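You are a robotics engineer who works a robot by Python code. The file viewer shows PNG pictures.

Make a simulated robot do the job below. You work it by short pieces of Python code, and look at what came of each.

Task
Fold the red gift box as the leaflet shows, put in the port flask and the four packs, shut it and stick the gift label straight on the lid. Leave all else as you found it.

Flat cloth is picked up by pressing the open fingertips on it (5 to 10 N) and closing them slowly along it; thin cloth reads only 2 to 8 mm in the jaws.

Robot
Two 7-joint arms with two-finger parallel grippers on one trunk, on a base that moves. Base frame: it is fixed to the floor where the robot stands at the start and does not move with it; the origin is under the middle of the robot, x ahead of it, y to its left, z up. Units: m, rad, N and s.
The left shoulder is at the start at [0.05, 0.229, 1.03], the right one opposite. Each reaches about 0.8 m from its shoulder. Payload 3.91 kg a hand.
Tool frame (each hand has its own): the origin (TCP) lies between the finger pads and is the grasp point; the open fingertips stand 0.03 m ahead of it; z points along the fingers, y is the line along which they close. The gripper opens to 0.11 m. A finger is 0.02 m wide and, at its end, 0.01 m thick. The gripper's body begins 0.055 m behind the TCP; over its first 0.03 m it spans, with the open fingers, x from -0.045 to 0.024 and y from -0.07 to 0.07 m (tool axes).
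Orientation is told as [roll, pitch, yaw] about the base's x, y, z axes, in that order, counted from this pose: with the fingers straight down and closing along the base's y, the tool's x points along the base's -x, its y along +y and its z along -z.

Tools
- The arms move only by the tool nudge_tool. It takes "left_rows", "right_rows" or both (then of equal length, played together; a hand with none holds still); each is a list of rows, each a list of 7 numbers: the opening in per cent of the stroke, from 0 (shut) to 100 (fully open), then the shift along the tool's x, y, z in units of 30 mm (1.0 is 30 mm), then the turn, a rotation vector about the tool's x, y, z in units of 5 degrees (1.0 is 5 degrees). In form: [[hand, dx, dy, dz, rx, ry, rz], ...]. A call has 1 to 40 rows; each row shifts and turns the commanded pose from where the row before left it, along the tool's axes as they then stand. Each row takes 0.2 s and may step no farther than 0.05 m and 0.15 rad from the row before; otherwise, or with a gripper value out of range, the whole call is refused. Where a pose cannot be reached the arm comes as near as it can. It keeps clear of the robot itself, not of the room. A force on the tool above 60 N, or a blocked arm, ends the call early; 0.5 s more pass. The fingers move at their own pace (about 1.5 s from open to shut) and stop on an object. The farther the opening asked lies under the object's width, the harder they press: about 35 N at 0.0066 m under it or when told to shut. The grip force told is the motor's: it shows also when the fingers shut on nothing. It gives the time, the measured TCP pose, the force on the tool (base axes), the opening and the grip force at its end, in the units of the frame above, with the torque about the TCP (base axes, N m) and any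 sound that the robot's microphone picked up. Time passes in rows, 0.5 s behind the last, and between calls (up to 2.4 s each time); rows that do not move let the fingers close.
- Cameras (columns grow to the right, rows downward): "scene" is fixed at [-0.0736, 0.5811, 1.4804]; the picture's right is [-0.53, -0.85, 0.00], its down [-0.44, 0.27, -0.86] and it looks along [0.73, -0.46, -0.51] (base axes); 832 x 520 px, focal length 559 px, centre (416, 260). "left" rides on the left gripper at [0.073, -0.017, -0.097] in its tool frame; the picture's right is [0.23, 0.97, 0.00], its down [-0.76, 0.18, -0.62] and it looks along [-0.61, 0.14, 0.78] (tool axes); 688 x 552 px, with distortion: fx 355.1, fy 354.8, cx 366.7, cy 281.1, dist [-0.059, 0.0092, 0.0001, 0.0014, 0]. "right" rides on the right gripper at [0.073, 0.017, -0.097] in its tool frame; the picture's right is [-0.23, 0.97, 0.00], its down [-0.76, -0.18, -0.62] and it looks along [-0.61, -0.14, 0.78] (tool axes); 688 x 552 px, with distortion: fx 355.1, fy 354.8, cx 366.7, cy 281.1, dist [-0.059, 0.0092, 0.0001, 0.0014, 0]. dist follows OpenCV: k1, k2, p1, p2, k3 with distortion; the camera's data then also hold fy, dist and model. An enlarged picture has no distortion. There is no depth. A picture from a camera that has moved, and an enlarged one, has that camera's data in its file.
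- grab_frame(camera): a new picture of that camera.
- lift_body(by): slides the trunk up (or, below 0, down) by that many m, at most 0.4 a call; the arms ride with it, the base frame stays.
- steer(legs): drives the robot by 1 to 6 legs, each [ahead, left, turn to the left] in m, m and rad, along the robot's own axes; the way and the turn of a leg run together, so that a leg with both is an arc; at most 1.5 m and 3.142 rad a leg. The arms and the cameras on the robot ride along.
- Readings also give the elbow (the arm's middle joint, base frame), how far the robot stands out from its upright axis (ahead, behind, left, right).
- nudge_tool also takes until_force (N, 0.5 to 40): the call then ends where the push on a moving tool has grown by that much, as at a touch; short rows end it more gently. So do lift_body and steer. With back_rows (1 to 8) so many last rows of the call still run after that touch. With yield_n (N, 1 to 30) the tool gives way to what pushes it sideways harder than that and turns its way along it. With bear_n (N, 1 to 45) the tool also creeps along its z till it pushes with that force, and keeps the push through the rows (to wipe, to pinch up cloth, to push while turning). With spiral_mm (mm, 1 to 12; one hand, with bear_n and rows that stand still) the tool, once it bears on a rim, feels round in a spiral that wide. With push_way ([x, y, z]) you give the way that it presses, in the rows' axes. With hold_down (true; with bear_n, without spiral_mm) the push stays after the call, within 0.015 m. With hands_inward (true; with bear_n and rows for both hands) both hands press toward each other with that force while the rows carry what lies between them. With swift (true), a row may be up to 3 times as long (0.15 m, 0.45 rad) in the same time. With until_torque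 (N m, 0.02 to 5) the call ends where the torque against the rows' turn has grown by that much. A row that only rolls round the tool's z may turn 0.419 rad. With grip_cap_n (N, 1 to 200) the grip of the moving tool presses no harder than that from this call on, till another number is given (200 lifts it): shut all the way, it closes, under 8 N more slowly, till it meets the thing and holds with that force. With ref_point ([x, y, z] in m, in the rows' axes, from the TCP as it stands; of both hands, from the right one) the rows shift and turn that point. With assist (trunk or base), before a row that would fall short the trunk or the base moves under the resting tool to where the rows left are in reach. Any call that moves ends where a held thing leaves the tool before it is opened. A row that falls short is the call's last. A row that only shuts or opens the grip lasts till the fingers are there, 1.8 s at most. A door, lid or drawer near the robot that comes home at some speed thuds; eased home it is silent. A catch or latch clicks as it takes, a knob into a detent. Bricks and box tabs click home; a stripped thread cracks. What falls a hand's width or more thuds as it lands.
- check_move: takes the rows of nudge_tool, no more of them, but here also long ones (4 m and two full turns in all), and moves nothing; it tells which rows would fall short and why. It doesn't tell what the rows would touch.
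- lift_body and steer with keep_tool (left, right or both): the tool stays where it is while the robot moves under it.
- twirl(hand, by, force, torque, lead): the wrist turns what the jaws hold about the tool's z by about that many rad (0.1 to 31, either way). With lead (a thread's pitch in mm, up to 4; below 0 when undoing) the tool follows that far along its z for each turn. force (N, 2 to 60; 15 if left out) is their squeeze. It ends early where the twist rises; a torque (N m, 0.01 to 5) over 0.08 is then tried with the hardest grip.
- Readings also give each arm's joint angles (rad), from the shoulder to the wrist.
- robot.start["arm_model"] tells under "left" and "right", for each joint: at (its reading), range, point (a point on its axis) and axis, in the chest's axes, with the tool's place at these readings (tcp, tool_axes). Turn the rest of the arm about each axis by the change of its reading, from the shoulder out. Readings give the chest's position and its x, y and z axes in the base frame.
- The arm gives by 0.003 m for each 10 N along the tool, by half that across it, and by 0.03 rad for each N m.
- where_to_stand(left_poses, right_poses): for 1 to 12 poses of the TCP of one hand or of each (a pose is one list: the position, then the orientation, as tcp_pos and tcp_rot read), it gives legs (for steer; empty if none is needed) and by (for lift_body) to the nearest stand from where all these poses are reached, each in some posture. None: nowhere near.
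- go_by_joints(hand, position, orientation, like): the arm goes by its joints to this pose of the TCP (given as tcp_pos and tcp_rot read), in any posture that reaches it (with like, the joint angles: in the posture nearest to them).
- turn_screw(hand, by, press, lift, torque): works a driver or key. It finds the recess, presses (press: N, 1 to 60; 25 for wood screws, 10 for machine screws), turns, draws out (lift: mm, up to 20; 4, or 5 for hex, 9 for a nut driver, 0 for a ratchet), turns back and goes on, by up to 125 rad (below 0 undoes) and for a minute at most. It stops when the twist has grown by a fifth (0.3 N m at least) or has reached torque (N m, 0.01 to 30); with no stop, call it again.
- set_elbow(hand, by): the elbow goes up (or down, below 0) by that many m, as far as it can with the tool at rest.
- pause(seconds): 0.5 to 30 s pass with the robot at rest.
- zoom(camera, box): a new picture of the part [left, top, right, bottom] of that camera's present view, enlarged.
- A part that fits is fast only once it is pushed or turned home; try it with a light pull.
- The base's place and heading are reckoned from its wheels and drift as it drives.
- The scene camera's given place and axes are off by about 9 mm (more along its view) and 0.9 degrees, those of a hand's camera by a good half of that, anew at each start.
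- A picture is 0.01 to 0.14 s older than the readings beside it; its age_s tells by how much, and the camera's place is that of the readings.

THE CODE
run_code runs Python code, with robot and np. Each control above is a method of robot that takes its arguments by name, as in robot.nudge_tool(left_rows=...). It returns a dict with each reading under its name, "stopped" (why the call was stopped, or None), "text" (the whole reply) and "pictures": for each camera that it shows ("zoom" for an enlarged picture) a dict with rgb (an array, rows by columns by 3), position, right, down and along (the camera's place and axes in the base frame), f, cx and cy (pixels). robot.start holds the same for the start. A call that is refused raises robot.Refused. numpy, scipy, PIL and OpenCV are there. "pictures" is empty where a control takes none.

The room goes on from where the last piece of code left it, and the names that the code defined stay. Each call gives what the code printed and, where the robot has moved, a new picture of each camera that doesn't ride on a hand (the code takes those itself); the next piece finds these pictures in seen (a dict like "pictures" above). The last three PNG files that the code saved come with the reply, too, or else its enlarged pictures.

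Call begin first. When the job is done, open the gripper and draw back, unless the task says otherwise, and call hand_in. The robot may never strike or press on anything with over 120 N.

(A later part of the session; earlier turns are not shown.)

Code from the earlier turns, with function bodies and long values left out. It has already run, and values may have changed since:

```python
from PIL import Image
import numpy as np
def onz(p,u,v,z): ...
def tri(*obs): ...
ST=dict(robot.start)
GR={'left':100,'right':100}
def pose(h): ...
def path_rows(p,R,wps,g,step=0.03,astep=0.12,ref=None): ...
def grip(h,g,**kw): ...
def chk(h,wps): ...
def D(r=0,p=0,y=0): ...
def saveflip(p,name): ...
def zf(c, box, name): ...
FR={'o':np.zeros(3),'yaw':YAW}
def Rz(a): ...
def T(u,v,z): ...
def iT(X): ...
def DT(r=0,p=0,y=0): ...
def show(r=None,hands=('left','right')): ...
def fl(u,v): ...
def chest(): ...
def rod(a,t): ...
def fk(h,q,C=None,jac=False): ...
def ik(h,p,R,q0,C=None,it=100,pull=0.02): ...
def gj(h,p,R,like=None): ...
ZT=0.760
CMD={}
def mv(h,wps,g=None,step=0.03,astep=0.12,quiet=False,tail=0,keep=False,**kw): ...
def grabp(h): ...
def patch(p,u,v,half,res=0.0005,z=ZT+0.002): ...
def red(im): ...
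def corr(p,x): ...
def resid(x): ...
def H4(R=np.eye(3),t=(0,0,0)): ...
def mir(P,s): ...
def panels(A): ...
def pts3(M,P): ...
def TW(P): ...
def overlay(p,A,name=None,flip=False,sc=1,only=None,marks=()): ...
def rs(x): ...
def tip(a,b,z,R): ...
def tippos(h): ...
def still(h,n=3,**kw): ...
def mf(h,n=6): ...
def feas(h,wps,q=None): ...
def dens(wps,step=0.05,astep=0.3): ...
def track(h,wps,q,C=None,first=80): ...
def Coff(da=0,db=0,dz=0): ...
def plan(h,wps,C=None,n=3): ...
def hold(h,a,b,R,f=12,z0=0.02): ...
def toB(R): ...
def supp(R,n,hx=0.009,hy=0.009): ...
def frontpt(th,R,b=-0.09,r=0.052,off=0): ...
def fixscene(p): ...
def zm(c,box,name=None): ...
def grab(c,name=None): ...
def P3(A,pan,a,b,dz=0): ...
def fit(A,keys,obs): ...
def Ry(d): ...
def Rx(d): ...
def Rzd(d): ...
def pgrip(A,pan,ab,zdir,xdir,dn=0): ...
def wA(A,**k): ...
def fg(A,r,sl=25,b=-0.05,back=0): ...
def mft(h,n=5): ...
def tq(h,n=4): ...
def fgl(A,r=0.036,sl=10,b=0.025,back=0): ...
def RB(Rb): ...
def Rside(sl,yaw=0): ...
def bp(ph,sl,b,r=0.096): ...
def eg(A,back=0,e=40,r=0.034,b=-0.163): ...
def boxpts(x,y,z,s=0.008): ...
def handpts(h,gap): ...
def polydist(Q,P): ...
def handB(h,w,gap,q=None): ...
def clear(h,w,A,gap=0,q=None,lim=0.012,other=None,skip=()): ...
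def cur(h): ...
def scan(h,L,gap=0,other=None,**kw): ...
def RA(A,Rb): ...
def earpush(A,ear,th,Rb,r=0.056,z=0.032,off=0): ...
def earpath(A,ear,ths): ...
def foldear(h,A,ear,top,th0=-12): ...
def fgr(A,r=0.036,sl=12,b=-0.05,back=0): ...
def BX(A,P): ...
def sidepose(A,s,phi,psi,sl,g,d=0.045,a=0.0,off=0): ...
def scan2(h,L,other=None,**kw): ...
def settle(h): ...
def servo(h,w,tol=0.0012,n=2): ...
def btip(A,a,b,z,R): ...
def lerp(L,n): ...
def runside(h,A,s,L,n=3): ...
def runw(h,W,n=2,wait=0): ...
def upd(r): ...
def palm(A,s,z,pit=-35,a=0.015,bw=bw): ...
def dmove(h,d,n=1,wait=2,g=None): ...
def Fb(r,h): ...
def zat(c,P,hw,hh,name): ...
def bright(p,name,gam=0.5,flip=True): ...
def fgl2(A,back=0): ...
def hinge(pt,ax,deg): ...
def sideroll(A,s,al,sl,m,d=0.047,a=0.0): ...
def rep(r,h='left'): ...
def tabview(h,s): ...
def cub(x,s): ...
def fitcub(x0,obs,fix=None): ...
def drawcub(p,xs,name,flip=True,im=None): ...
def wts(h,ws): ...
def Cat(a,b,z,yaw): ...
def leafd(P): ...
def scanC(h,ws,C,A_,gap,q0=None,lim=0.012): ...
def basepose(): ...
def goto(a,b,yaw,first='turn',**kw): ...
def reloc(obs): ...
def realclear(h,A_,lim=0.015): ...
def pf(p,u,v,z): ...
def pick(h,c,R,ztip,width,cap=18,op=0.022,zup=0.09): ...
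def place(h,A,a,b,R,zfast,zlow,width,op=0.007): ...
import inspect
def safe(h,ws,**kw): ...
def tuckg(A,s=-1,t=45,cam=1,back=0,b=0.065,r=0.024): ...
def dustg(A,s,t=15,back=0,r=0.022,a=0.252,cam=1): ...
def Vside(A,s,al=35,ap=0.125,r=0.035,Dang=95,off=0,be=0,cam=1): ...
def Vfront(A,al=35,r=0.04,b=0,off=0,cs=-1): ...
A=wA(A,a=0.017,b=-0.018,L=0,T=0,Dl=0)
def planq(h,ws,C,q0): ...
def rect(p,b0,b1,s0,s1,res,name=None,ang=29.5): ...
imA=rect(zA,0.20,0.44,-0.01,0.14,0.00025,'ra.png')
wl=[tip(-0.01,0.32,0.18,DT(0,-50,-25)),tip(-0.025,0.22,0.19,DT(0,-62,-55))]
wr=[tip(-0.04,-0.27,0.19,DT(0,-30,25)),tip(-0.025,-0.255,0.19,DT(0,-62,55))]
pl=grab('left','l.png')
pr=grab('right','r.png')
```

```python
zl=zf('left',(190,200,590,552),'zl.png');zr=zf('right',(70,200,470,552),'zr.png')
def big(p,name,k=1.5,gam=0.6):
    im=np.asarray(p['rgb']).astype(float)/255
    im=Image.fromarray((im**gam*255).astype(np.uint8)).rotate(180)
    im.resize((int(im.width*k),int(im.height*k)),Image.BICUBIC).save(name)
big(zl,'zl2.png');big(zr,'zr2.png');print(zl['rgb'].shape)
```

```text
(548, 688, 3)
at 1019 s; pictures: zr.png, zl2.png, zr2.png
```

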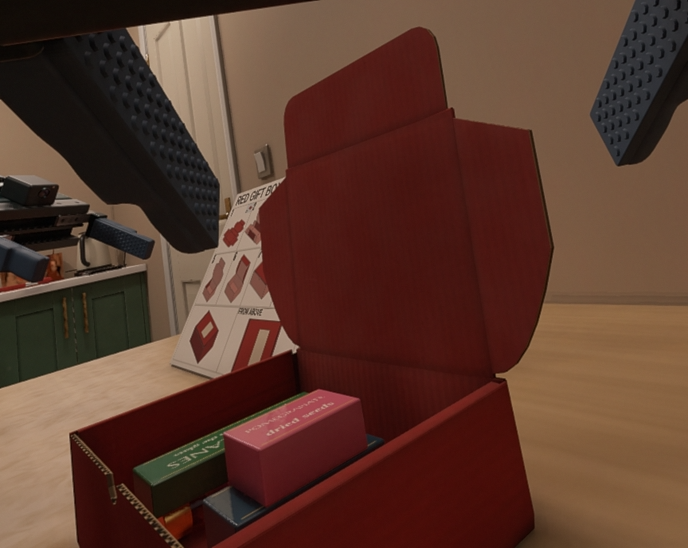

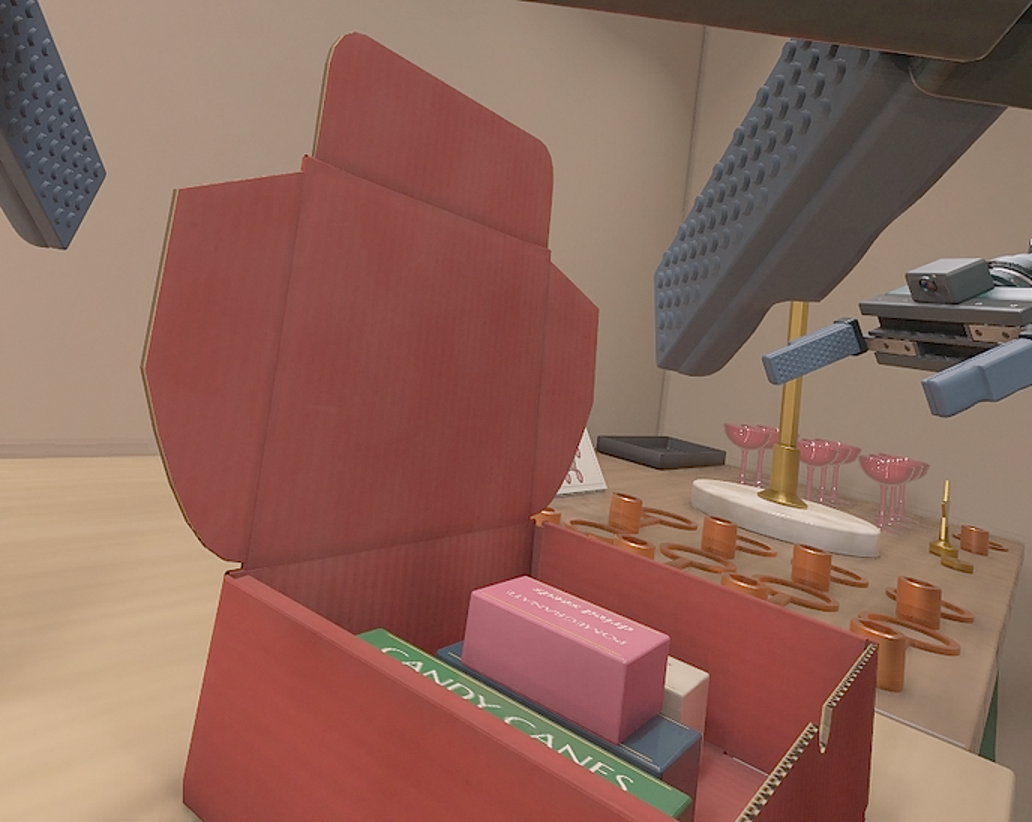

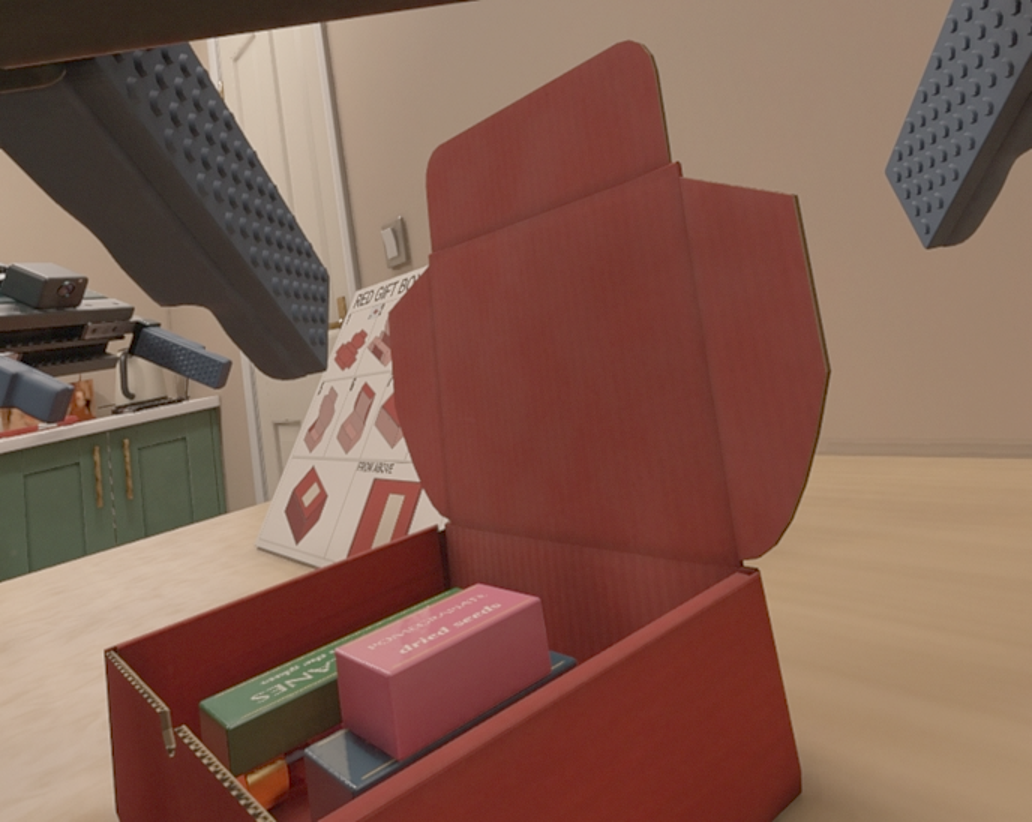

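```python
k=lambda u,v:((u+0.5)/1.5-0.5,(v+0.5)/1.5-0.5)
oL=[('L',(.32,.117),(305,156)),('L',(.32,-.117),(550,250)),('Dl',(.291,.18),(175,190)),('Dl',(.228,.18),(143,369)),('Dr',(.291,-.18),(598,309)),('F',(-.157,-.125),(874,645)),('floor',(.0855,.1305,-0.0015),(184,802)),('L',(.157,.117),(243,567)),('T',(.382,.106),(339,37)),('T',(.382,-.106),(546,147))]
oR=[('L',(.32,-.117),(679,163)),('L',(.32,.117),(429,254)),('Dr',(.291,-.18),(796,196)),('Dr',(.228,-.18),(828,372)),('Dl',(.291,.18),(388,312)),('F',(-.157,.125),(109,651)),('floor',(.0855,-.1305,-0.0015),(801,791)),('L',(.157,-.117),(743,564)),('T',(.382,-.106),(645,44)),('T',(.382,.106),(431,152))]
obs=[(zl,True,a_,b_,k(*c_)) for a_,b_,c_ in oL]+[(zr,True,a_,b_,k(*c_)) for a_,b_,c_ in oR]
A3=fit(A,['a','b','yaw','B','F','L','T','Dl','Dr'],obs)
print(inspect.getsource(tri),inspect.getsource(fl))
overlay(zl,A3,'ovl.png',True,sc=1.5);overlay(zr,A3,'ovr.png',True,sc=1.5)
```

```text
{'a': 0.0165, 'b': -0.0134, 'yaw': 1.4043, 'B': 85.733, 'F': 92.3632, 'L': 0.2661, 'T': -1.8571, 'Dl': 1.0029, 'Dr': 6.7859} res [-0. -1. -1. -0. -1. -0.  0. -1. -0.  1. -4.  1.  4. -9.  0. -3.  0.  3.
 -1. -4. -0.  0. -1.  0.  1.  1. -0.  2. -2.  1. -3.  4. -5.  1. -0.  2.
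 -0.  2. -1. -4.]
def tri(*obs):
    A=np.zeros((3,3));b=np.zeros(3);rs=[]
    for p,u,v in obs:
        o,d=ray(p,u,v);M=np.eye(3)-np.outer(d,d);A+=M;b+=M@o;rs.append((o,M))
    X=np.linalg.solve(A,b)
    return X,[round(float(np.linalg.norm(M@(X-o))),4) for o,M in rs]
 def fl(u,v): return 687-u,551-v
at 1019 s; pictures: ovl.png, ovr.png
```

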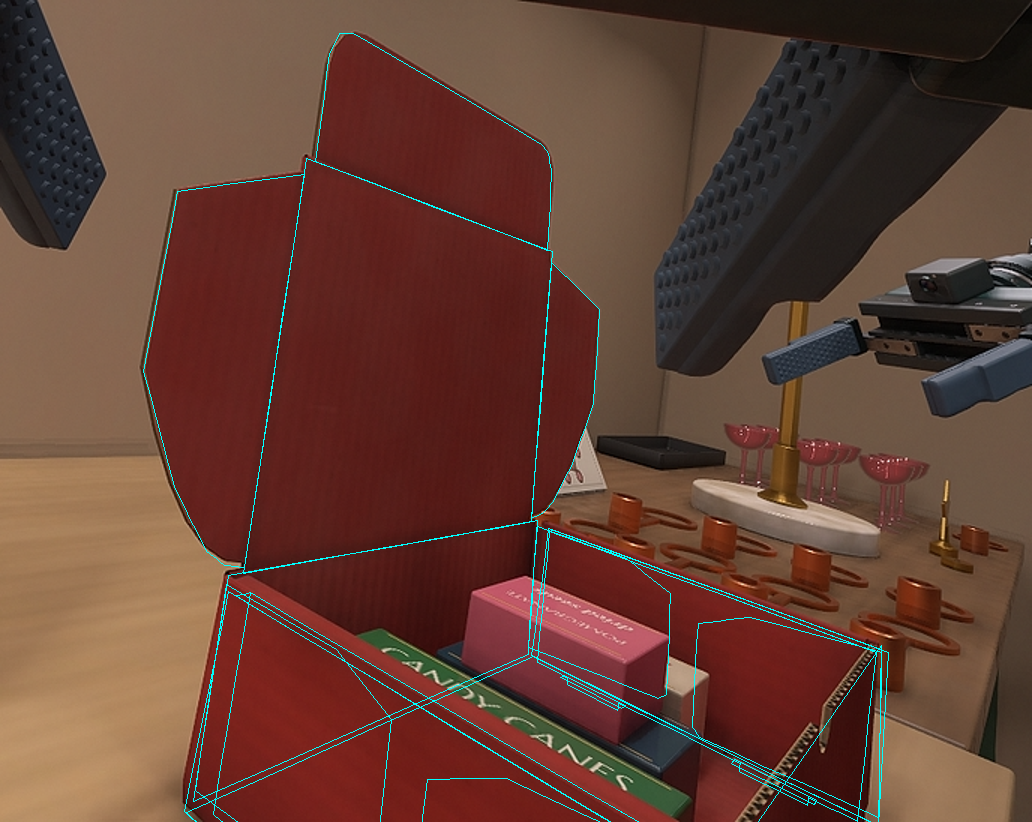

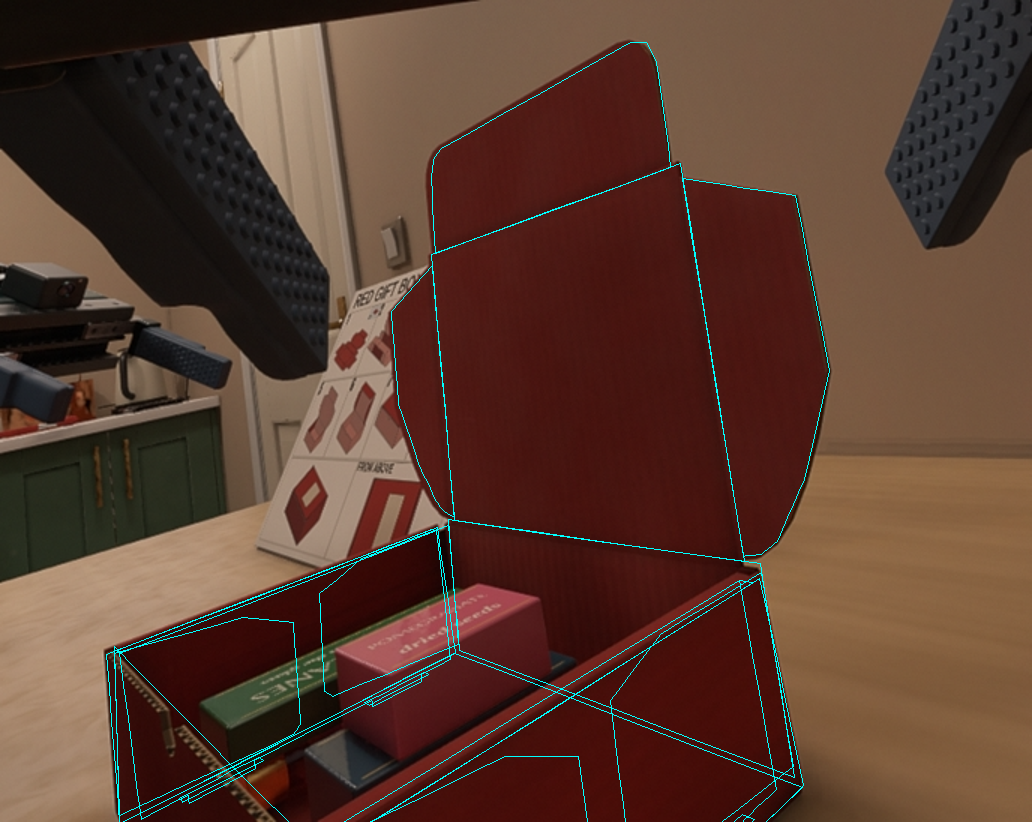

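```python
def t2(pL,pR):
    uL=k(*pL);uR=k(*pR)
    X,e=tri((zl,687-uL[0],547-uL[1]),(zr,687-uR[0],547-uR[1]));return np.round(iT(X),4),e
for n,pL,pR in [('Ltl',(305,156),(429,254)),('Ltr',(550,250),(679,163)),('hl',(243,566),(447,521)),('hr',(536,516),(743,562)),('Dl',(175,190),(388,312)),('Dr',(598,309),(796,196)),('notchR',(828,703),(180,728)),('notchL',(812,727),(165,713))]:
    print(n,*t2(pL,pR))
print(np.round(P3(A3,'L',.157,.117),4),np.round(P3(A3,'L',.157,-.117),4),np.round(P3(A3,'F',-.157,0),4))
obs2=[o for o in obs if o[2] not in('F',)]+[(zl,True,'L',(.157,-.117),k(536,517)),(zr,True,'L',(.157,.117),k(447,522))]
A4=fit(wA(A3,B=88.5,F=90),['a','b','yaw','L','T','Dl','Dr'],obs2)
A5=fit(wA(A3,B=88.5,F=90),['a','b','yaw','B','L','T','Dl','Dr'],obs2)
```

```text
Ltl [0.1154 0.107  0.2385] [0.0001, 0.0001]
Ltr [ 0.1221 -0.1271  0.2384] [0.0002, 0.0002]
hl [0.1019 0.1083 0.0774] [0.0016, 0.0016]
hr [ 0.1079 -0.1307  0.0777] [0.0013, 0.0013]
Dl [0.11   0.1705 0.2089] [0.0002, 0.0002]
Dr [ 0.1141 -0.1907  0.2093] [0.0, 0.0]
notchR [-0.0654 -0.027   0.0753] [0.0026, 0.0026]
notchL [-0.0656 -0.0015  0.0739] [0.0024, 0.0024]
[0.1045 0.1058 0.0757] [ 0.1103 -0.1281  0.0757] [-0.066  -0.0154  0.076 ]
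{'a': 0.0177, 'b': -0.0131, 'yaw': 1.0669, 'L': -3.2949, 'T': -1.18, 'Dl': 0.9733, 'Dr': 5.2958} res [-0. -1. -2. -1. -1. -0. -1. -1. -0.  0.  6. -7. -2. -4.  1.  3. -2. -5.
  0.  0. -2.  0.  0.  1. -0.  2. -2.  1. -5.  1.  3.  1.  0.  2. -2. -4.
  1. -3. -3.  1.]
{'a': 0.0166, 'b': -0.0131, 'yaw': 1.0617, 'B': 86.9069, 'L': -1.3923, 'T': -1.4386, 'Dl': 1.28, 'Dr': 5.5936} res [ 0. -1. -2. -1. -1. -0. -0. -1. -1.  0.  4. -8. -1. -4.  1.  3. -2. -5.
  0.  0. -2.  0.  0.  1. -0.  2. -2.  1. -4. -0.  2.  1.  0.  2. -2. -4.
  1. -3. -4.  1.]
at 1019 s; pictures: none, as the robot has not moved
```

```python
A=fit(wA(A4,yaw=1.45,B=88,F=90),['a','b','L','T','Dl','Dr'],obs2)
print(np.round(P3(A,'L',.157,0),4),np.round(P3(A,'L',.32,.117),4),np.round(P3(A,'L',.32,-.117),4))
dg=lambda A,s,back=0:dustg(A,s,42,back=back,r=0.027,a=0.24,cam=-1)
tg=lambda A,back=0:tuckg(A,-1,60,-1,back=back,b=0.068,r=0.026)
wl=[tip(0.03,0.27,0.22,DT(0,-50,-75)),dg(A,1,0.10),dg(A,1,0.06)]
chk('left',wl+[dg(A,1)]);scan('left',[(w,A) for w in dens([pose('left')]+wl)],gap=0.03)
wr=[tip(0.02,-0.27,0.27,DT(0,-20,40)),tip(0.05,-0.26,0.33,DT(0,0,-30)),tip(0.09,-0.24,0.35,DT(0,0,-90)),tg(A,0.10),tg(A,0.065)]
chk('right',wr+[tg(wA(A,T=x)) for x in (0,25,50,75,100)]);scan('right',[(w,A) for w in dens([pose('right')]+wr)[::2]],gap=0.03)
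for x in (0,25,50,75,100):
    B=wA(A,T=x);print(x,clear('right',tg(B),B,0.02,skip=[('finger','T')],lim=0.02,other=handB('left',dg(A,1),0.003)),clear('left',dg(B,1),B,0.003,skip=[('finger','Dl'),('finger','L')],lim=0.02))
```

```text
{'a': 0.0174, 'b': -0.0135, 'L': -2.6836, 'T': -1.2899, 'Dl': 0.2127, 'Dr': 6.2327} res [-1. -1. -1. -0. -1. -0. -0. -1. -0.  1.  5. -8. -2. -5.  0.  3. -1. -4.
 -0.  0. -1.  0.  0.  1.  0.  2. -2.  1. -6.  2.  2.  1. -0.  2. -1. -4.
  2. -3. -3.  1.]
[ 0.1054 -0.0113  0.0758] [0.1158 0.106  0.2383] [ 0.1217 -0.1279  0.2383]
every row is in reach
  e0.000 m0.44 [-0.024  0.218  0.189] []
  e0.000 m0.58 [0.003 0.243 0.204] []
  e0.000 m0.68 [0.03 0.27 0.22] []
  e0.000 m0.64 [0.057 0.249 0.222] []
  e0.000 m0.52 [0.085 0.228 0.223] []
  e0.000 m0.40 [0.112 0.207 0.225] []
  e0.000 m0.48 [0.11  0.178 0.199] []
every row is in reach
  e0.000 m0.45 [-0.024 -0.255  0.191] []
  e0.000 m0.52 [ 0.007 -0.264  0.242] []
  e0.000 m0.47 [ 0.027 -0.269  0.282] []
  e0.000 m0.37 [ 0.039 -0.265  0.306] []
  e0.000 m0.27 [ 0.05 -0.26  0.33] []
  e0.000 m0.27 [ 0.07 -0.25  0.34] []
  e0.000 m0.26 [ 0.09 -0.24  0.35] []
  e0.000 m0.36 [ 0.11  -0.201  0.328] []
  e0.000 m0.40 [ 0.131 -0.165  0.314] []
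0 ['finger-L:19'] []
25 ['finger-L:19'] []
50 ['finger-L:19'] []
75 ['finger-L:19'] []
100 ['finger-L:14', 'body-Dr:12'] []
at 1019 s; pictures: scene
```

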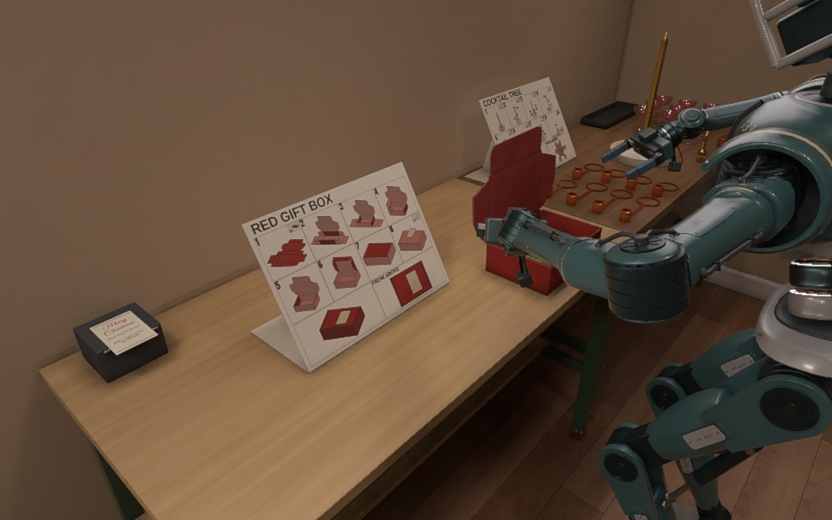

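```python
ps=grab('scene','s.png')
print('cocktail leaflet foot',iT(onz(ps,513,191,ZT)),iT(onz(ps,577,157,ZT)))
mv('left',wl,g=28,tail=1);mv('right',wr,g=28,tail=2)
servo('left',wl[-1]);servo('right',wr[-1])
pl=grab('left','l.png');pr=grab('right','r.png')
overlay(pl,A,'ovl.png',True,only=['L','T','Dl','Dr']);overlay(pr,A,'ovr.png',True,only=['L','T','Dl','Dr'])
realclear('left',A);realclear('right',A)
```

```text
cocktail leaflet foot [ 0.3235 -0.3463  0.    ] [ 0.3201 -0.7654  0.    ]
t 1021.9 stopped: None
  left p [0.1124 0.1969 0.2196] rpy [ -7.  -47.9 -83.3] F [ 0.6 -0.6  0.1] T [ 0.   -0.03 -0.03] gap 0.058 gf 0.0
t 1030.1 stopped: None
  right p [ 0.1301 -0.1619  0.3102] rpy [-11.8  59.4 -99.2] F [-0.2  0.4  0.3] T [0.   0.01 0.04] gap 0.0304 gf 0.1
['finger-Dl:13'] elbow [-0.1793  0.3949  0.3545] fore-leaf 0.136
[] elbow [-0.1494 -0.3885  0.3652] fore-leaf 0.526
at 1035 s; pictures: scene, r.png, ovl.png, ovr.png
```

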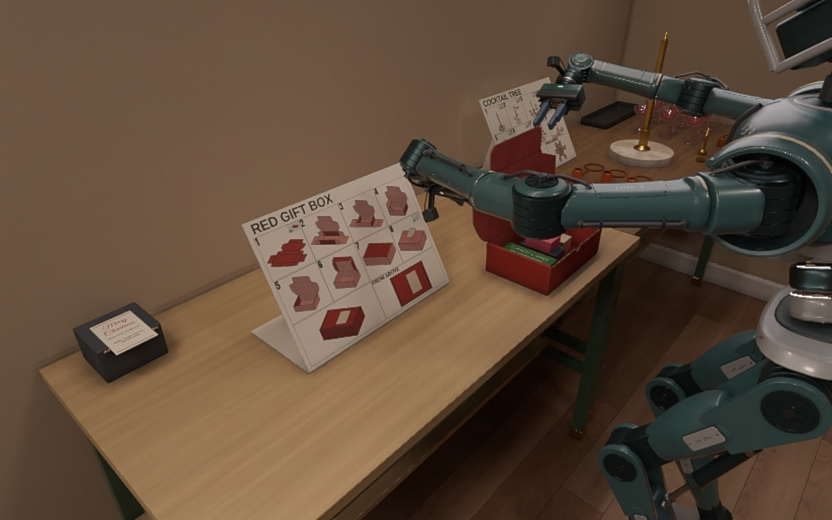

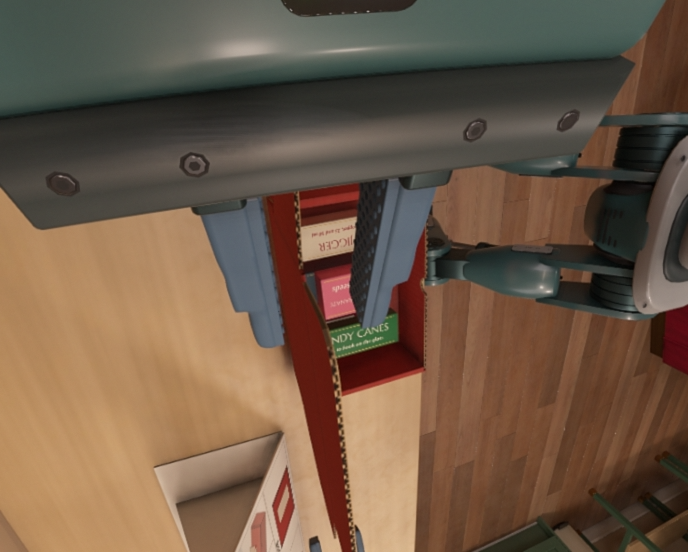

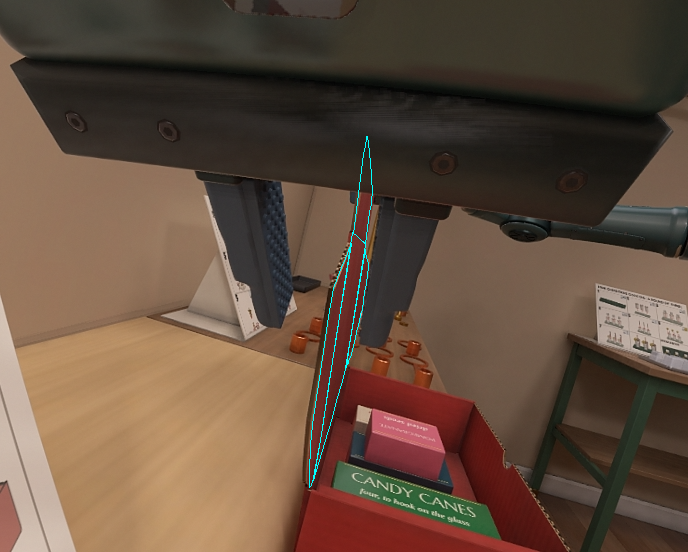

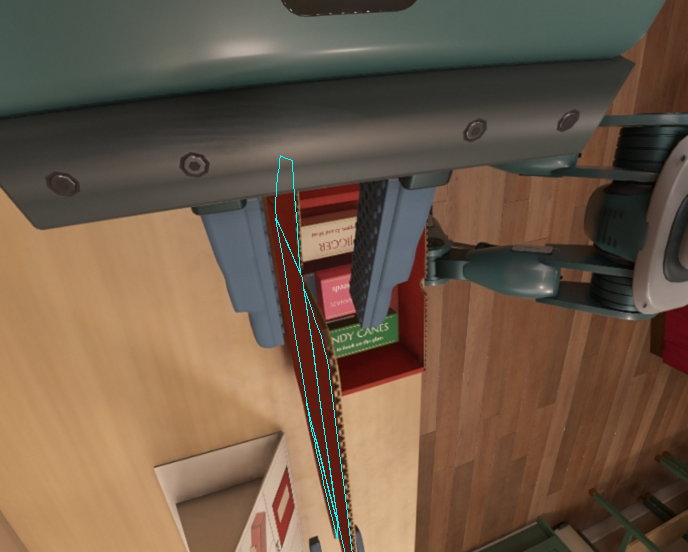

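```python
mv('left',[dg(A,1)],step=0.012,keep=True,tail=1,quiet=True);servo('left',dg(A,1))
grip('left',0,grip_cap_n=20);still('left',2);print(mft('left'))
mv('right',[tg(A)],step=0.012,keep=True,tail=1,quiet=True);servo('right',tg(A))
grip('right',0,grip_cap_n=25);still('right',2);print(mft('right'),mft('left'))
T0=A['T']
for x1,x2 in [(T0,15),(15,30),(30,45)]:
    r=mv('right',[tg(wA(A,T=x)) for x in np.linspace(x1,x2,6)[1:]],keep=True,quiet=True,tail=1)
    print(x2,mft('right'),mft('left'),ST['right_finger_gap'])
    if r['bad']: break
ps=zat('scene',(0.08,-0.01,0.2),80,60,'zs.png')
```

```text
t 1040.7 stopped: None
  left p [0.1111 0.1543 0.1795] rpy [ -7.2 -47.9 -82.6] F [ 0.7 -0.3 -0.4] T [-0.21 -0.11  0.04] gap 0.0026 gf 21.4
(array([ 0.6,  0.4, -0. ]), array([-0.22, -0.1 ,  0.01]))
t 1047.2 stopped: None
  right p [ 0.126  -0.1056  0.2802] rpy [-12.3  59.7 -99.4] F [ 1.2 -0.8  0. ] T [ 0.02 -0.09 -0.12] gap 0.0028 gf 24.9
(array([ 1.9, -0. ,  0. ]), array([ 0.01, -0.04, -0.25])) (array([-1.3,  0.6,  0.1]), array([-0.17, -0.15,  0.  ]))
15 (array([ 0.7,  1.3, -0.7]), array([-0.09,  0.19, -0.1 ])) (array([-0.7, -1.9,  1.3]), array([-0.23, -0.27, -0.04])) 0.0026
30 (array([ 0.8,  1.6, -0. ]), array([-0.09,  0.31, -0.11])) (array([-0.9, -2.8,  0.7]), array([-0.17, -0.34, -0.05])) 0.0026
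45 (array([ 0.8,  2.3, -0. ]), array([-0.1 ,  0.31, -0.12])) (array([-0.3, -2.8,  1.1]), array([-0.04, -0.33, -0.03])) 0.0026
at 1061 s; pictures: scene, zs.png
```

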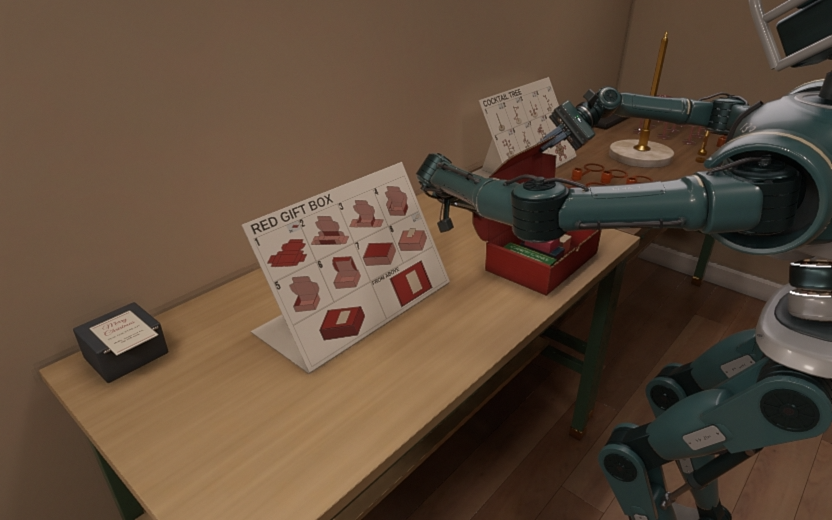

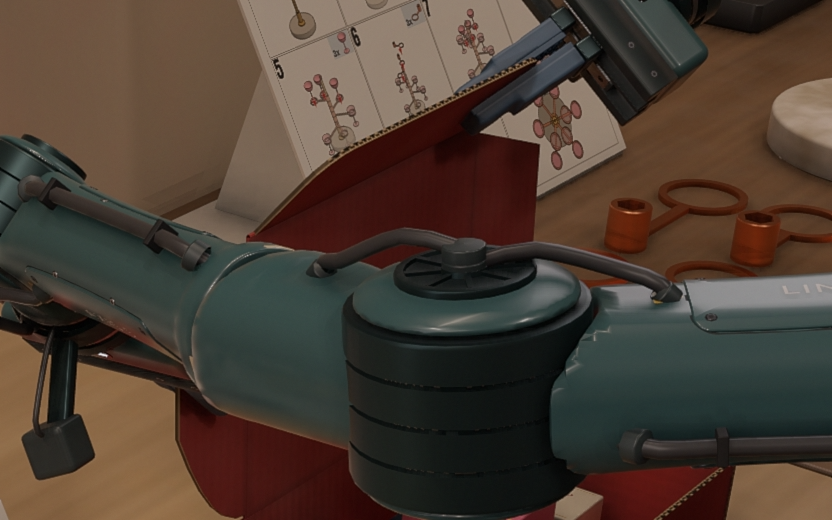

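```python
for x1,x2 in [(45,65),(65,85),(85,100),(100,90),(90,80),(80,70)]:
    r=mv('right',[tg(wA(A,T=x)) for x in np.linspace(x1,x2,6)[1:]],keep=True,quiet=True,tail=1)
    print(x2,tq('right',2),mft('left'),ST['right_finger_gap'])
    if r['bad']: break
realclear('right',wA(A,T=70))
```

```text
65 (array([ 0.2,  2.6, -0.2]), array([-0.125,  0.355,  0.015])) (array([ 0.1, -2.8,  0.9]), array([-0.11, -0.31,  0.  ])) 0.0026
85 (array([ 0.8,  3.9, -0.2]), array([-0.17,  0.41,  0.03])) (array([-0.6, -4.1,  1.1]), array([-0.14, -0.39, -0.06])) 0.0026
100 (array([1.6, 3.2, 0. ]), array([-0.265,  0.38 , -0.02 ])) (array([-0.9, -4.3,  1.1]), array([-0.09, -0.35, -0.04])) 0.0026
90 (array([ 0.9,  3.6, -0. ]), array([-0.07 ,  0.26 ,  0.005])) (array([ 0. , -4. ,  1.1]), array([-0.1 , -0.26, -0.01])) 0.0026
80 (array([ 1.1,  3.6, -0.2]), array([-0.175,  0.235, -0.09 ])) (array([ 0. , -3.6,  0.8]), array([-0.08, -0.25, -0.02])) 0.0026
70 (array([0.6, 4. , 0.1]), array([-0.045,  0.175, -0.02 ])) (array([-0.5, -3.9,  0.9]), array([-0.08, -0.16, -0.03])) 0.0026
['finger-T:-0'] elbow [-0.2304 -0.468   0.2767] fore-leaf 0.507
at 1082 s; pictures: scene
```

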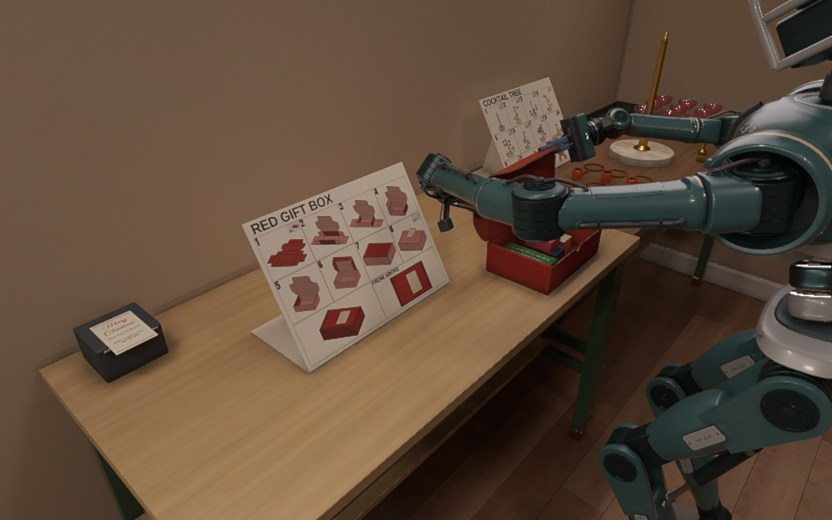

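```python
for x1,x2 in [(70,62)]:
    r=mv('right',[tg(wA(A,T=x)) for x in np.linspace(x1,x2,4)[1:]],keep=True,quiet=True,tail=1)
    print(x2,tq('right',2),mft('left'),ST['right_finger_gap'])
grip('right',30);print(tq('right',2),mft('left'))
pr=grab('right','r.png');overlay(pr,wA(A,T=62),'ovr.png',True,only=['L','T','Dl','Dr'])
```

```text
62 (array([0.7, 3.1, 0.1]), array([-0.08,  0.12, -0.06])) (array([-0.6, -3.4,  1.6]), array([-0.11, -0.13, -0.07])) 0.0026
t 1086.6 stopped: None
  right p [ 0.0862 -0.1079  0.2618] rpy [ 71.8  28.2 -33.2] F [-0.1 -0.5  0.3] T [-0.03  0.02  0.02] gap 0.0337 gf 0.0
(array([0.2, 0. , 0. ]), array([-0.005,  0.005,  0.005])) (array([ 0.1, -1. ,  0. ]), array([-0.11, -0.01, -0.01]))
at 1089 s; pictures: scene, r.png, ovr.png
```

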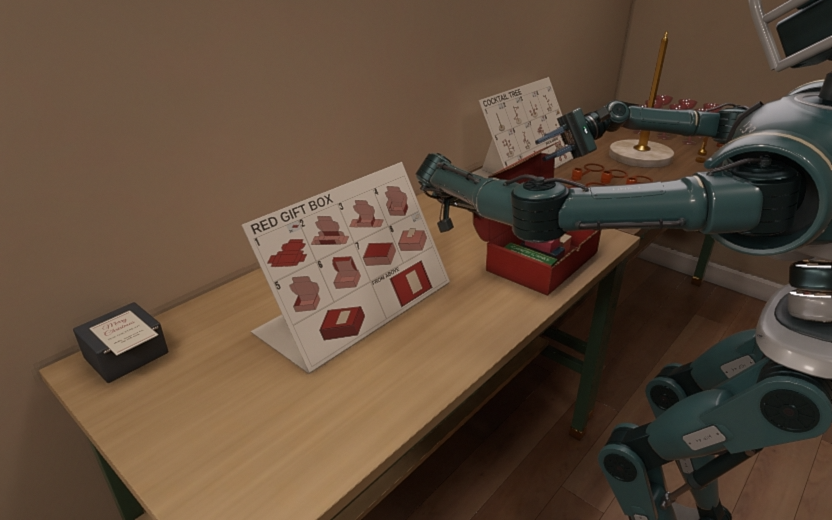

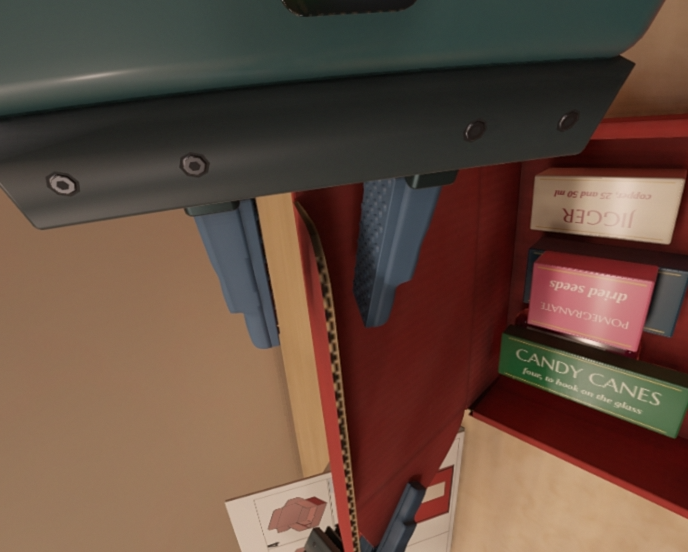

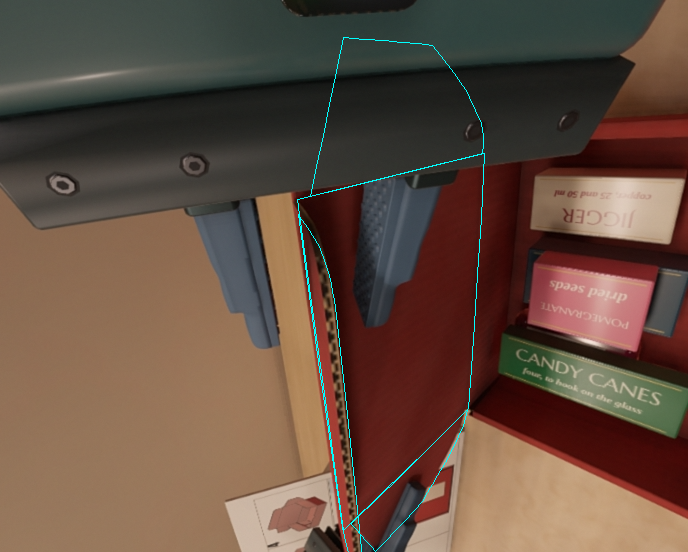

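```python
At=wA(A,T=62);A=wA(A,T=60)
w1=tg(At,0.09);w3=dg(A,-1,0.11)
wm=dens([w1,w3],1,0.6);wm=[(w[0]+T(0,-0.02,0.0)-T(0,0,0),w[1]) for w in wm[1:-1]]
wr=[w1]+wm+[w3,dg(A,-1,0.06)]
seq=[(A['L'],6),(33,6),(66,6),(33,6),(12,6),(12,30),(12,60),(12,93),(24,93),(37,93)]
chk('right',wr+[dg(wA(A,L=L_,Dr=x),-1) for L_,x in seq])
chk('left',[dg(wA(A,L=L_,Dl=x),1) for L_,x in seq])
scan('right',[(w,A) for w in dens([pose('right')]+wr)],gap=0.033)
```

```text
every row is in reach
every row is in reach
  e0.000 m0.86 [ 0.099 -0.083  0.255] []
  e0.000 m0.79 [ 0.08  -0.121  0.266] []
  e0.000 m0.73 [ 0.062 -0.158  0.278] []
  e0.000 m0.87 [ 0.067 -0.177  0.274] []
  e0.000 m0.74 [ 0.072 -0.195  0.269] []
  e0.000 m0.60 [ 0.078 -0.204  0.264] []
  e0.000 m0.50 [ 0.083 -0.214  0.258] []
  e0.000 m0.44 [ 0.09  -0.224  0.252] []
  e0.000 m0.40 [ 0.096 -0.235  0.245] []
  e0.000 m0.40 [ 0.104 -0.235  0.239] []
  e0.000 m0.43 [ 0.112 -0.236  0.233] []
  e0.000 m0.53 [ 0.112 -0.199  0.199] []
at 1089 s; pictures: scene
```

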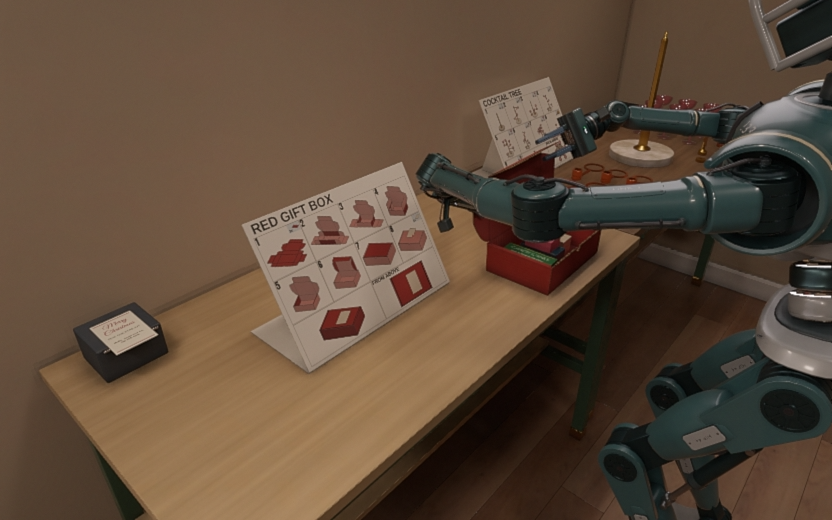

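```python
mv('right',wr,g=28,keep=True,tail=2);servo('right',wr[-1])
pr=grab('right','r.png');overlay(pr,A,'ovr.png',True,only=['L','T','Dl','Dr','Rr','F'])
```

```text
t 1094.4 stopped: None
  right p [ 0.1103 -0.2238  0.2207] rpy [  7.2 -47.5  80. ] F [ 0.1 -0.3  0.2] T [ 0.   -0.03  0.02] gap 0.0309 gf 0.0
at 1096 s; pictures: scene, r.png, ovr.png
```

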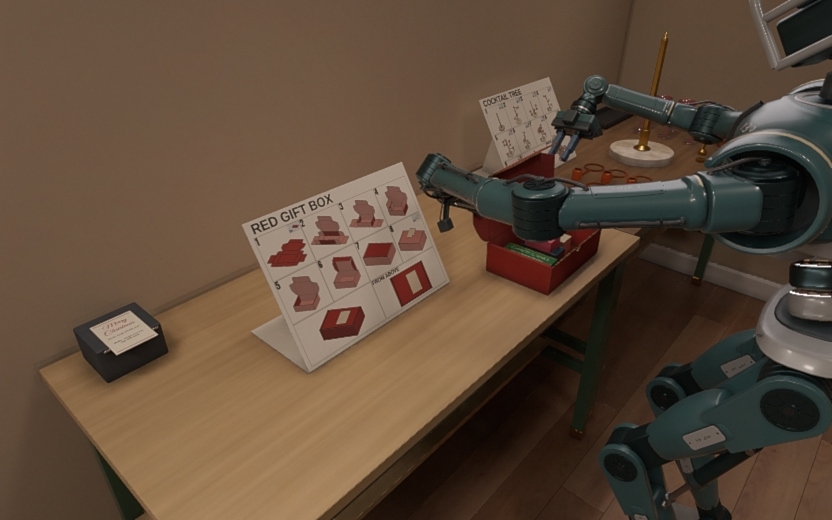

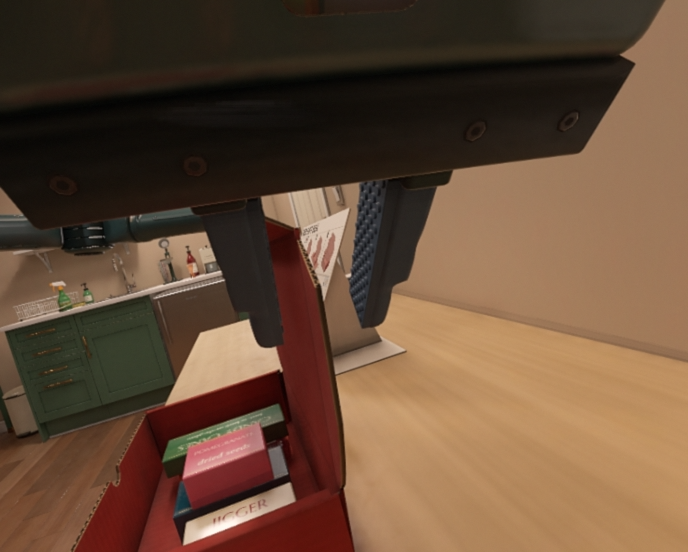

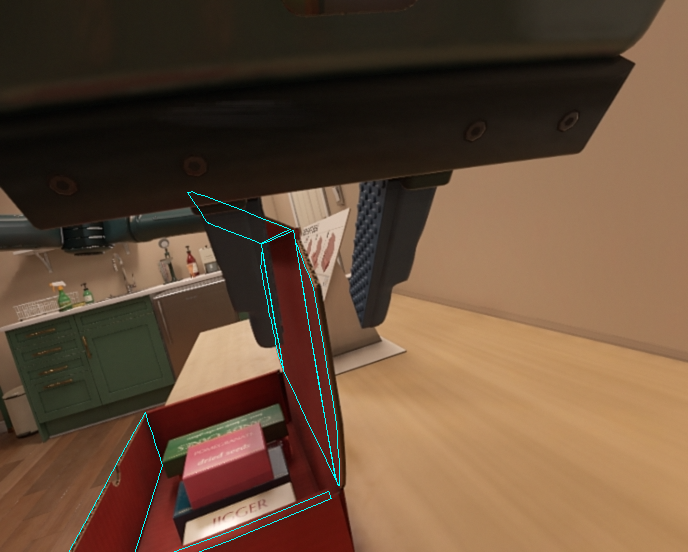

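```python
mv('right',[dg(A,-1)],step=0.012,keep=True,tail=1,quiet=True);servo('right',dg(A,-1))
grip('right',0,grip_cap_n=20);still('right',2);print(mft('right'),mft('left'))
def mv2(wl,wr,tail=1,**kw):
    rows={}
    for h,ws in(('left',wl),('right',wr)):
        p,R=CMD[h] if CMD.get(h) is not None else pose(h)
        rw=path_rows(p,R,ws,GR[h],0.045,0.14);assert len(rw)==len(ws),(h,len(rw),len(ws))
        GR[h]=rw[-1][0];rows[h+'_rows']=rw+[[GR[h],0,0,0,0,0,0]]*tail
    r=upd(robot.nudge_tool(**rows,**kw));bad=bool(r['stopped']) or 'out of reach' in r['text']
    for h,ws in(('left',wl),('right',wr)): CMD[h]=None if bad else (np.array(ws[-1][0]),ws[-1][1])
    if bad: show(r)
    r['bad']=bad;return r
def go2(A0,n=6,**k):
    S=[wA(A0,**{q:A0[q]+(v-A0[q])*i/n for q,v in k.items()}) for i in range(1,n+1)]
    r=mv2([dg(B,1) for B in S],[dg(B,-1) for B in S])
    print(k,'L',*mft('left',3),ST['left_finger_gap'],'R',*mft('right',3),ST['right_finger_gap'])
    assert not r['bad']
    return S[-1]
for x in (15,33,50): A=go2(A,7,L=x)
ps=zat('scene',(0.03,-0.01,0.13),80,60,'zs.png')
```

```text
t 1102.1 stopped: None
  right p [ 0.1132 -0.1767  0.1776] rpy [  7.  -47.6  79.8] F [0.7 0.1 0.8] T [ 0.04 -0.02  0.01] gap 0.0023 gf 21.2
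(array([-0.1,  0.3,  0.1]), array([-0.02, -0.  ,  0.02])) (array([-0.3, -0.5, -0.2]), array([-0.09,  0.01, -0.02]))
{'L': 15} L [-0.1  2.2 -0.3] [-0.07  0.19 -0.03] 0.0026 R [-1.1 -2.1 -0.1] [0.01 0.22 0.07] 0.0023
{'L': 33} L [-0.3  2.7  0.1] [ 0.    0.18 -0.15] 0.0026 R [-1.5 -2.7  0.2] [-0.02  0.34  0.01] 0.0023
{'L': 50} L [ 0.4  2.6 -0.4] [-0.12  0.26 -0.35] 0.0026 R [ 0.7 -1.7  1.6] [0.2  0.1  0.25] 0.0023
at 1114 s; pictures: scene, zs.png
```

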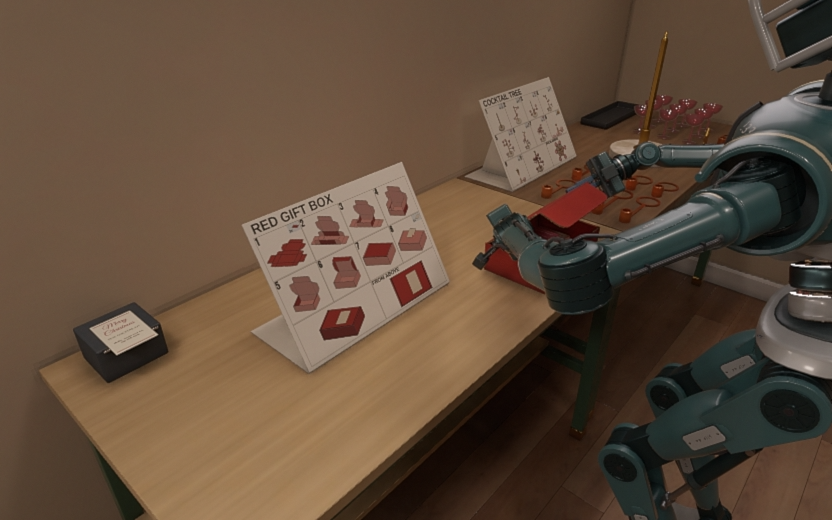

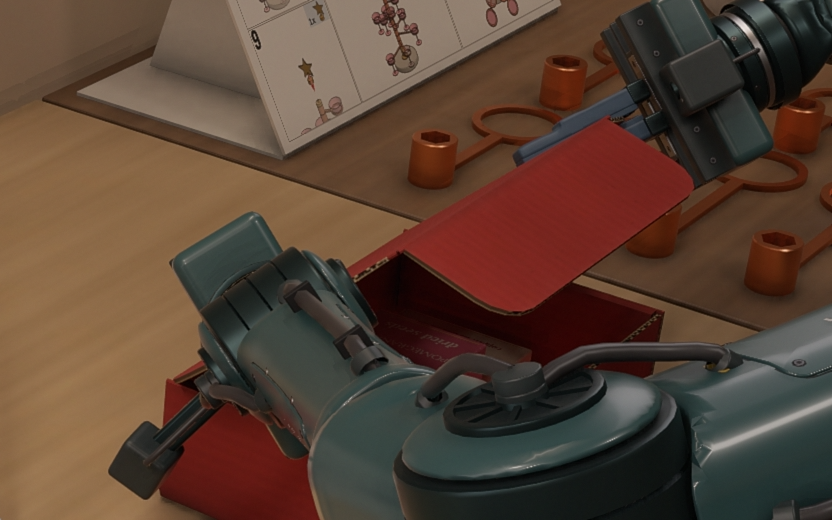

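```python
def lidtq(A,n=3):
    H=P3(A,'L',.157,0);ax=panels(A)['L'][0][:3,1];o=[]
    for i in range(n):
        r=upd(robot.pause(seconds=0.8));Q=Rz(FR['yaw']).T;t=0
        for h in('left','right'):
            F=Q@np.array(r[h+'_mean force']);Tq=Q@np.array(r[h+'_torque']);t+=(Tq+np.cross(iT(pose(h)[0])-H,F))@ax
        o.append(t)
    return round(float(np.mean(o)),3)
print(lidtq(A))
for x in (62,73):
    A=go2(A,5,L=x);print(lidtq(A))
pl=grab('left','l.png');overlay(pl,A,'ovl.png',True,only=['L','T','Dl','Dr','Rl','F','B'])
for x in (58,45,35,25):
    A=go2(A,5,L=x);print(lidtq(A))
```

```text
0.504
{'L': 62} L [ 1.1  1.2 -0.1] [ 0.17  0.15 -0.49] 0.0026 R [ 3.2 -2.6  8. ] [-0.7   0.48  0.79] 0.0049
1.542
{'L': 73} L [ 1.2 -3.4  4.3] [ 0.9   0.28 -0.22] 0.0064 R [ 3.5  2.3 17. ] [-0.93  0.41  0.31] 0.0116
2.739
{'L': 58} L [1.  4.2 0. ] [-0.18  0.02 -0.4 ] 0.0025 R [-0.2 -6.7  3.3] [-0.29  0.4   0.84] 0.003
0.759
{'L': 45} L [-0.1  3.5  0. ] [-0.28  0.2  -0.49] 0.0025 R [ 0.1 -3.9  0.2] [0.32 0.02 0.38] 0.0025
0.176
{'L': 35} L [-0.3  2.7 -0.1] [ 0.02  0.06 -0.09] 0.0025 R [-0.3 -2.6 -0.3] [-0.16  0.13 -0.03] 0.0024
0.205
{'L': 25} L [ 0.2  4.1 -0.1] [-0.02  0.04 -0.07] 0.0025 R [ 0.3 -3.9 -0.3] [-0.06  0.06 -0.01] 0.0024
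0.137
at 1147 s; pictures: scene, l.png, ovl.png
```

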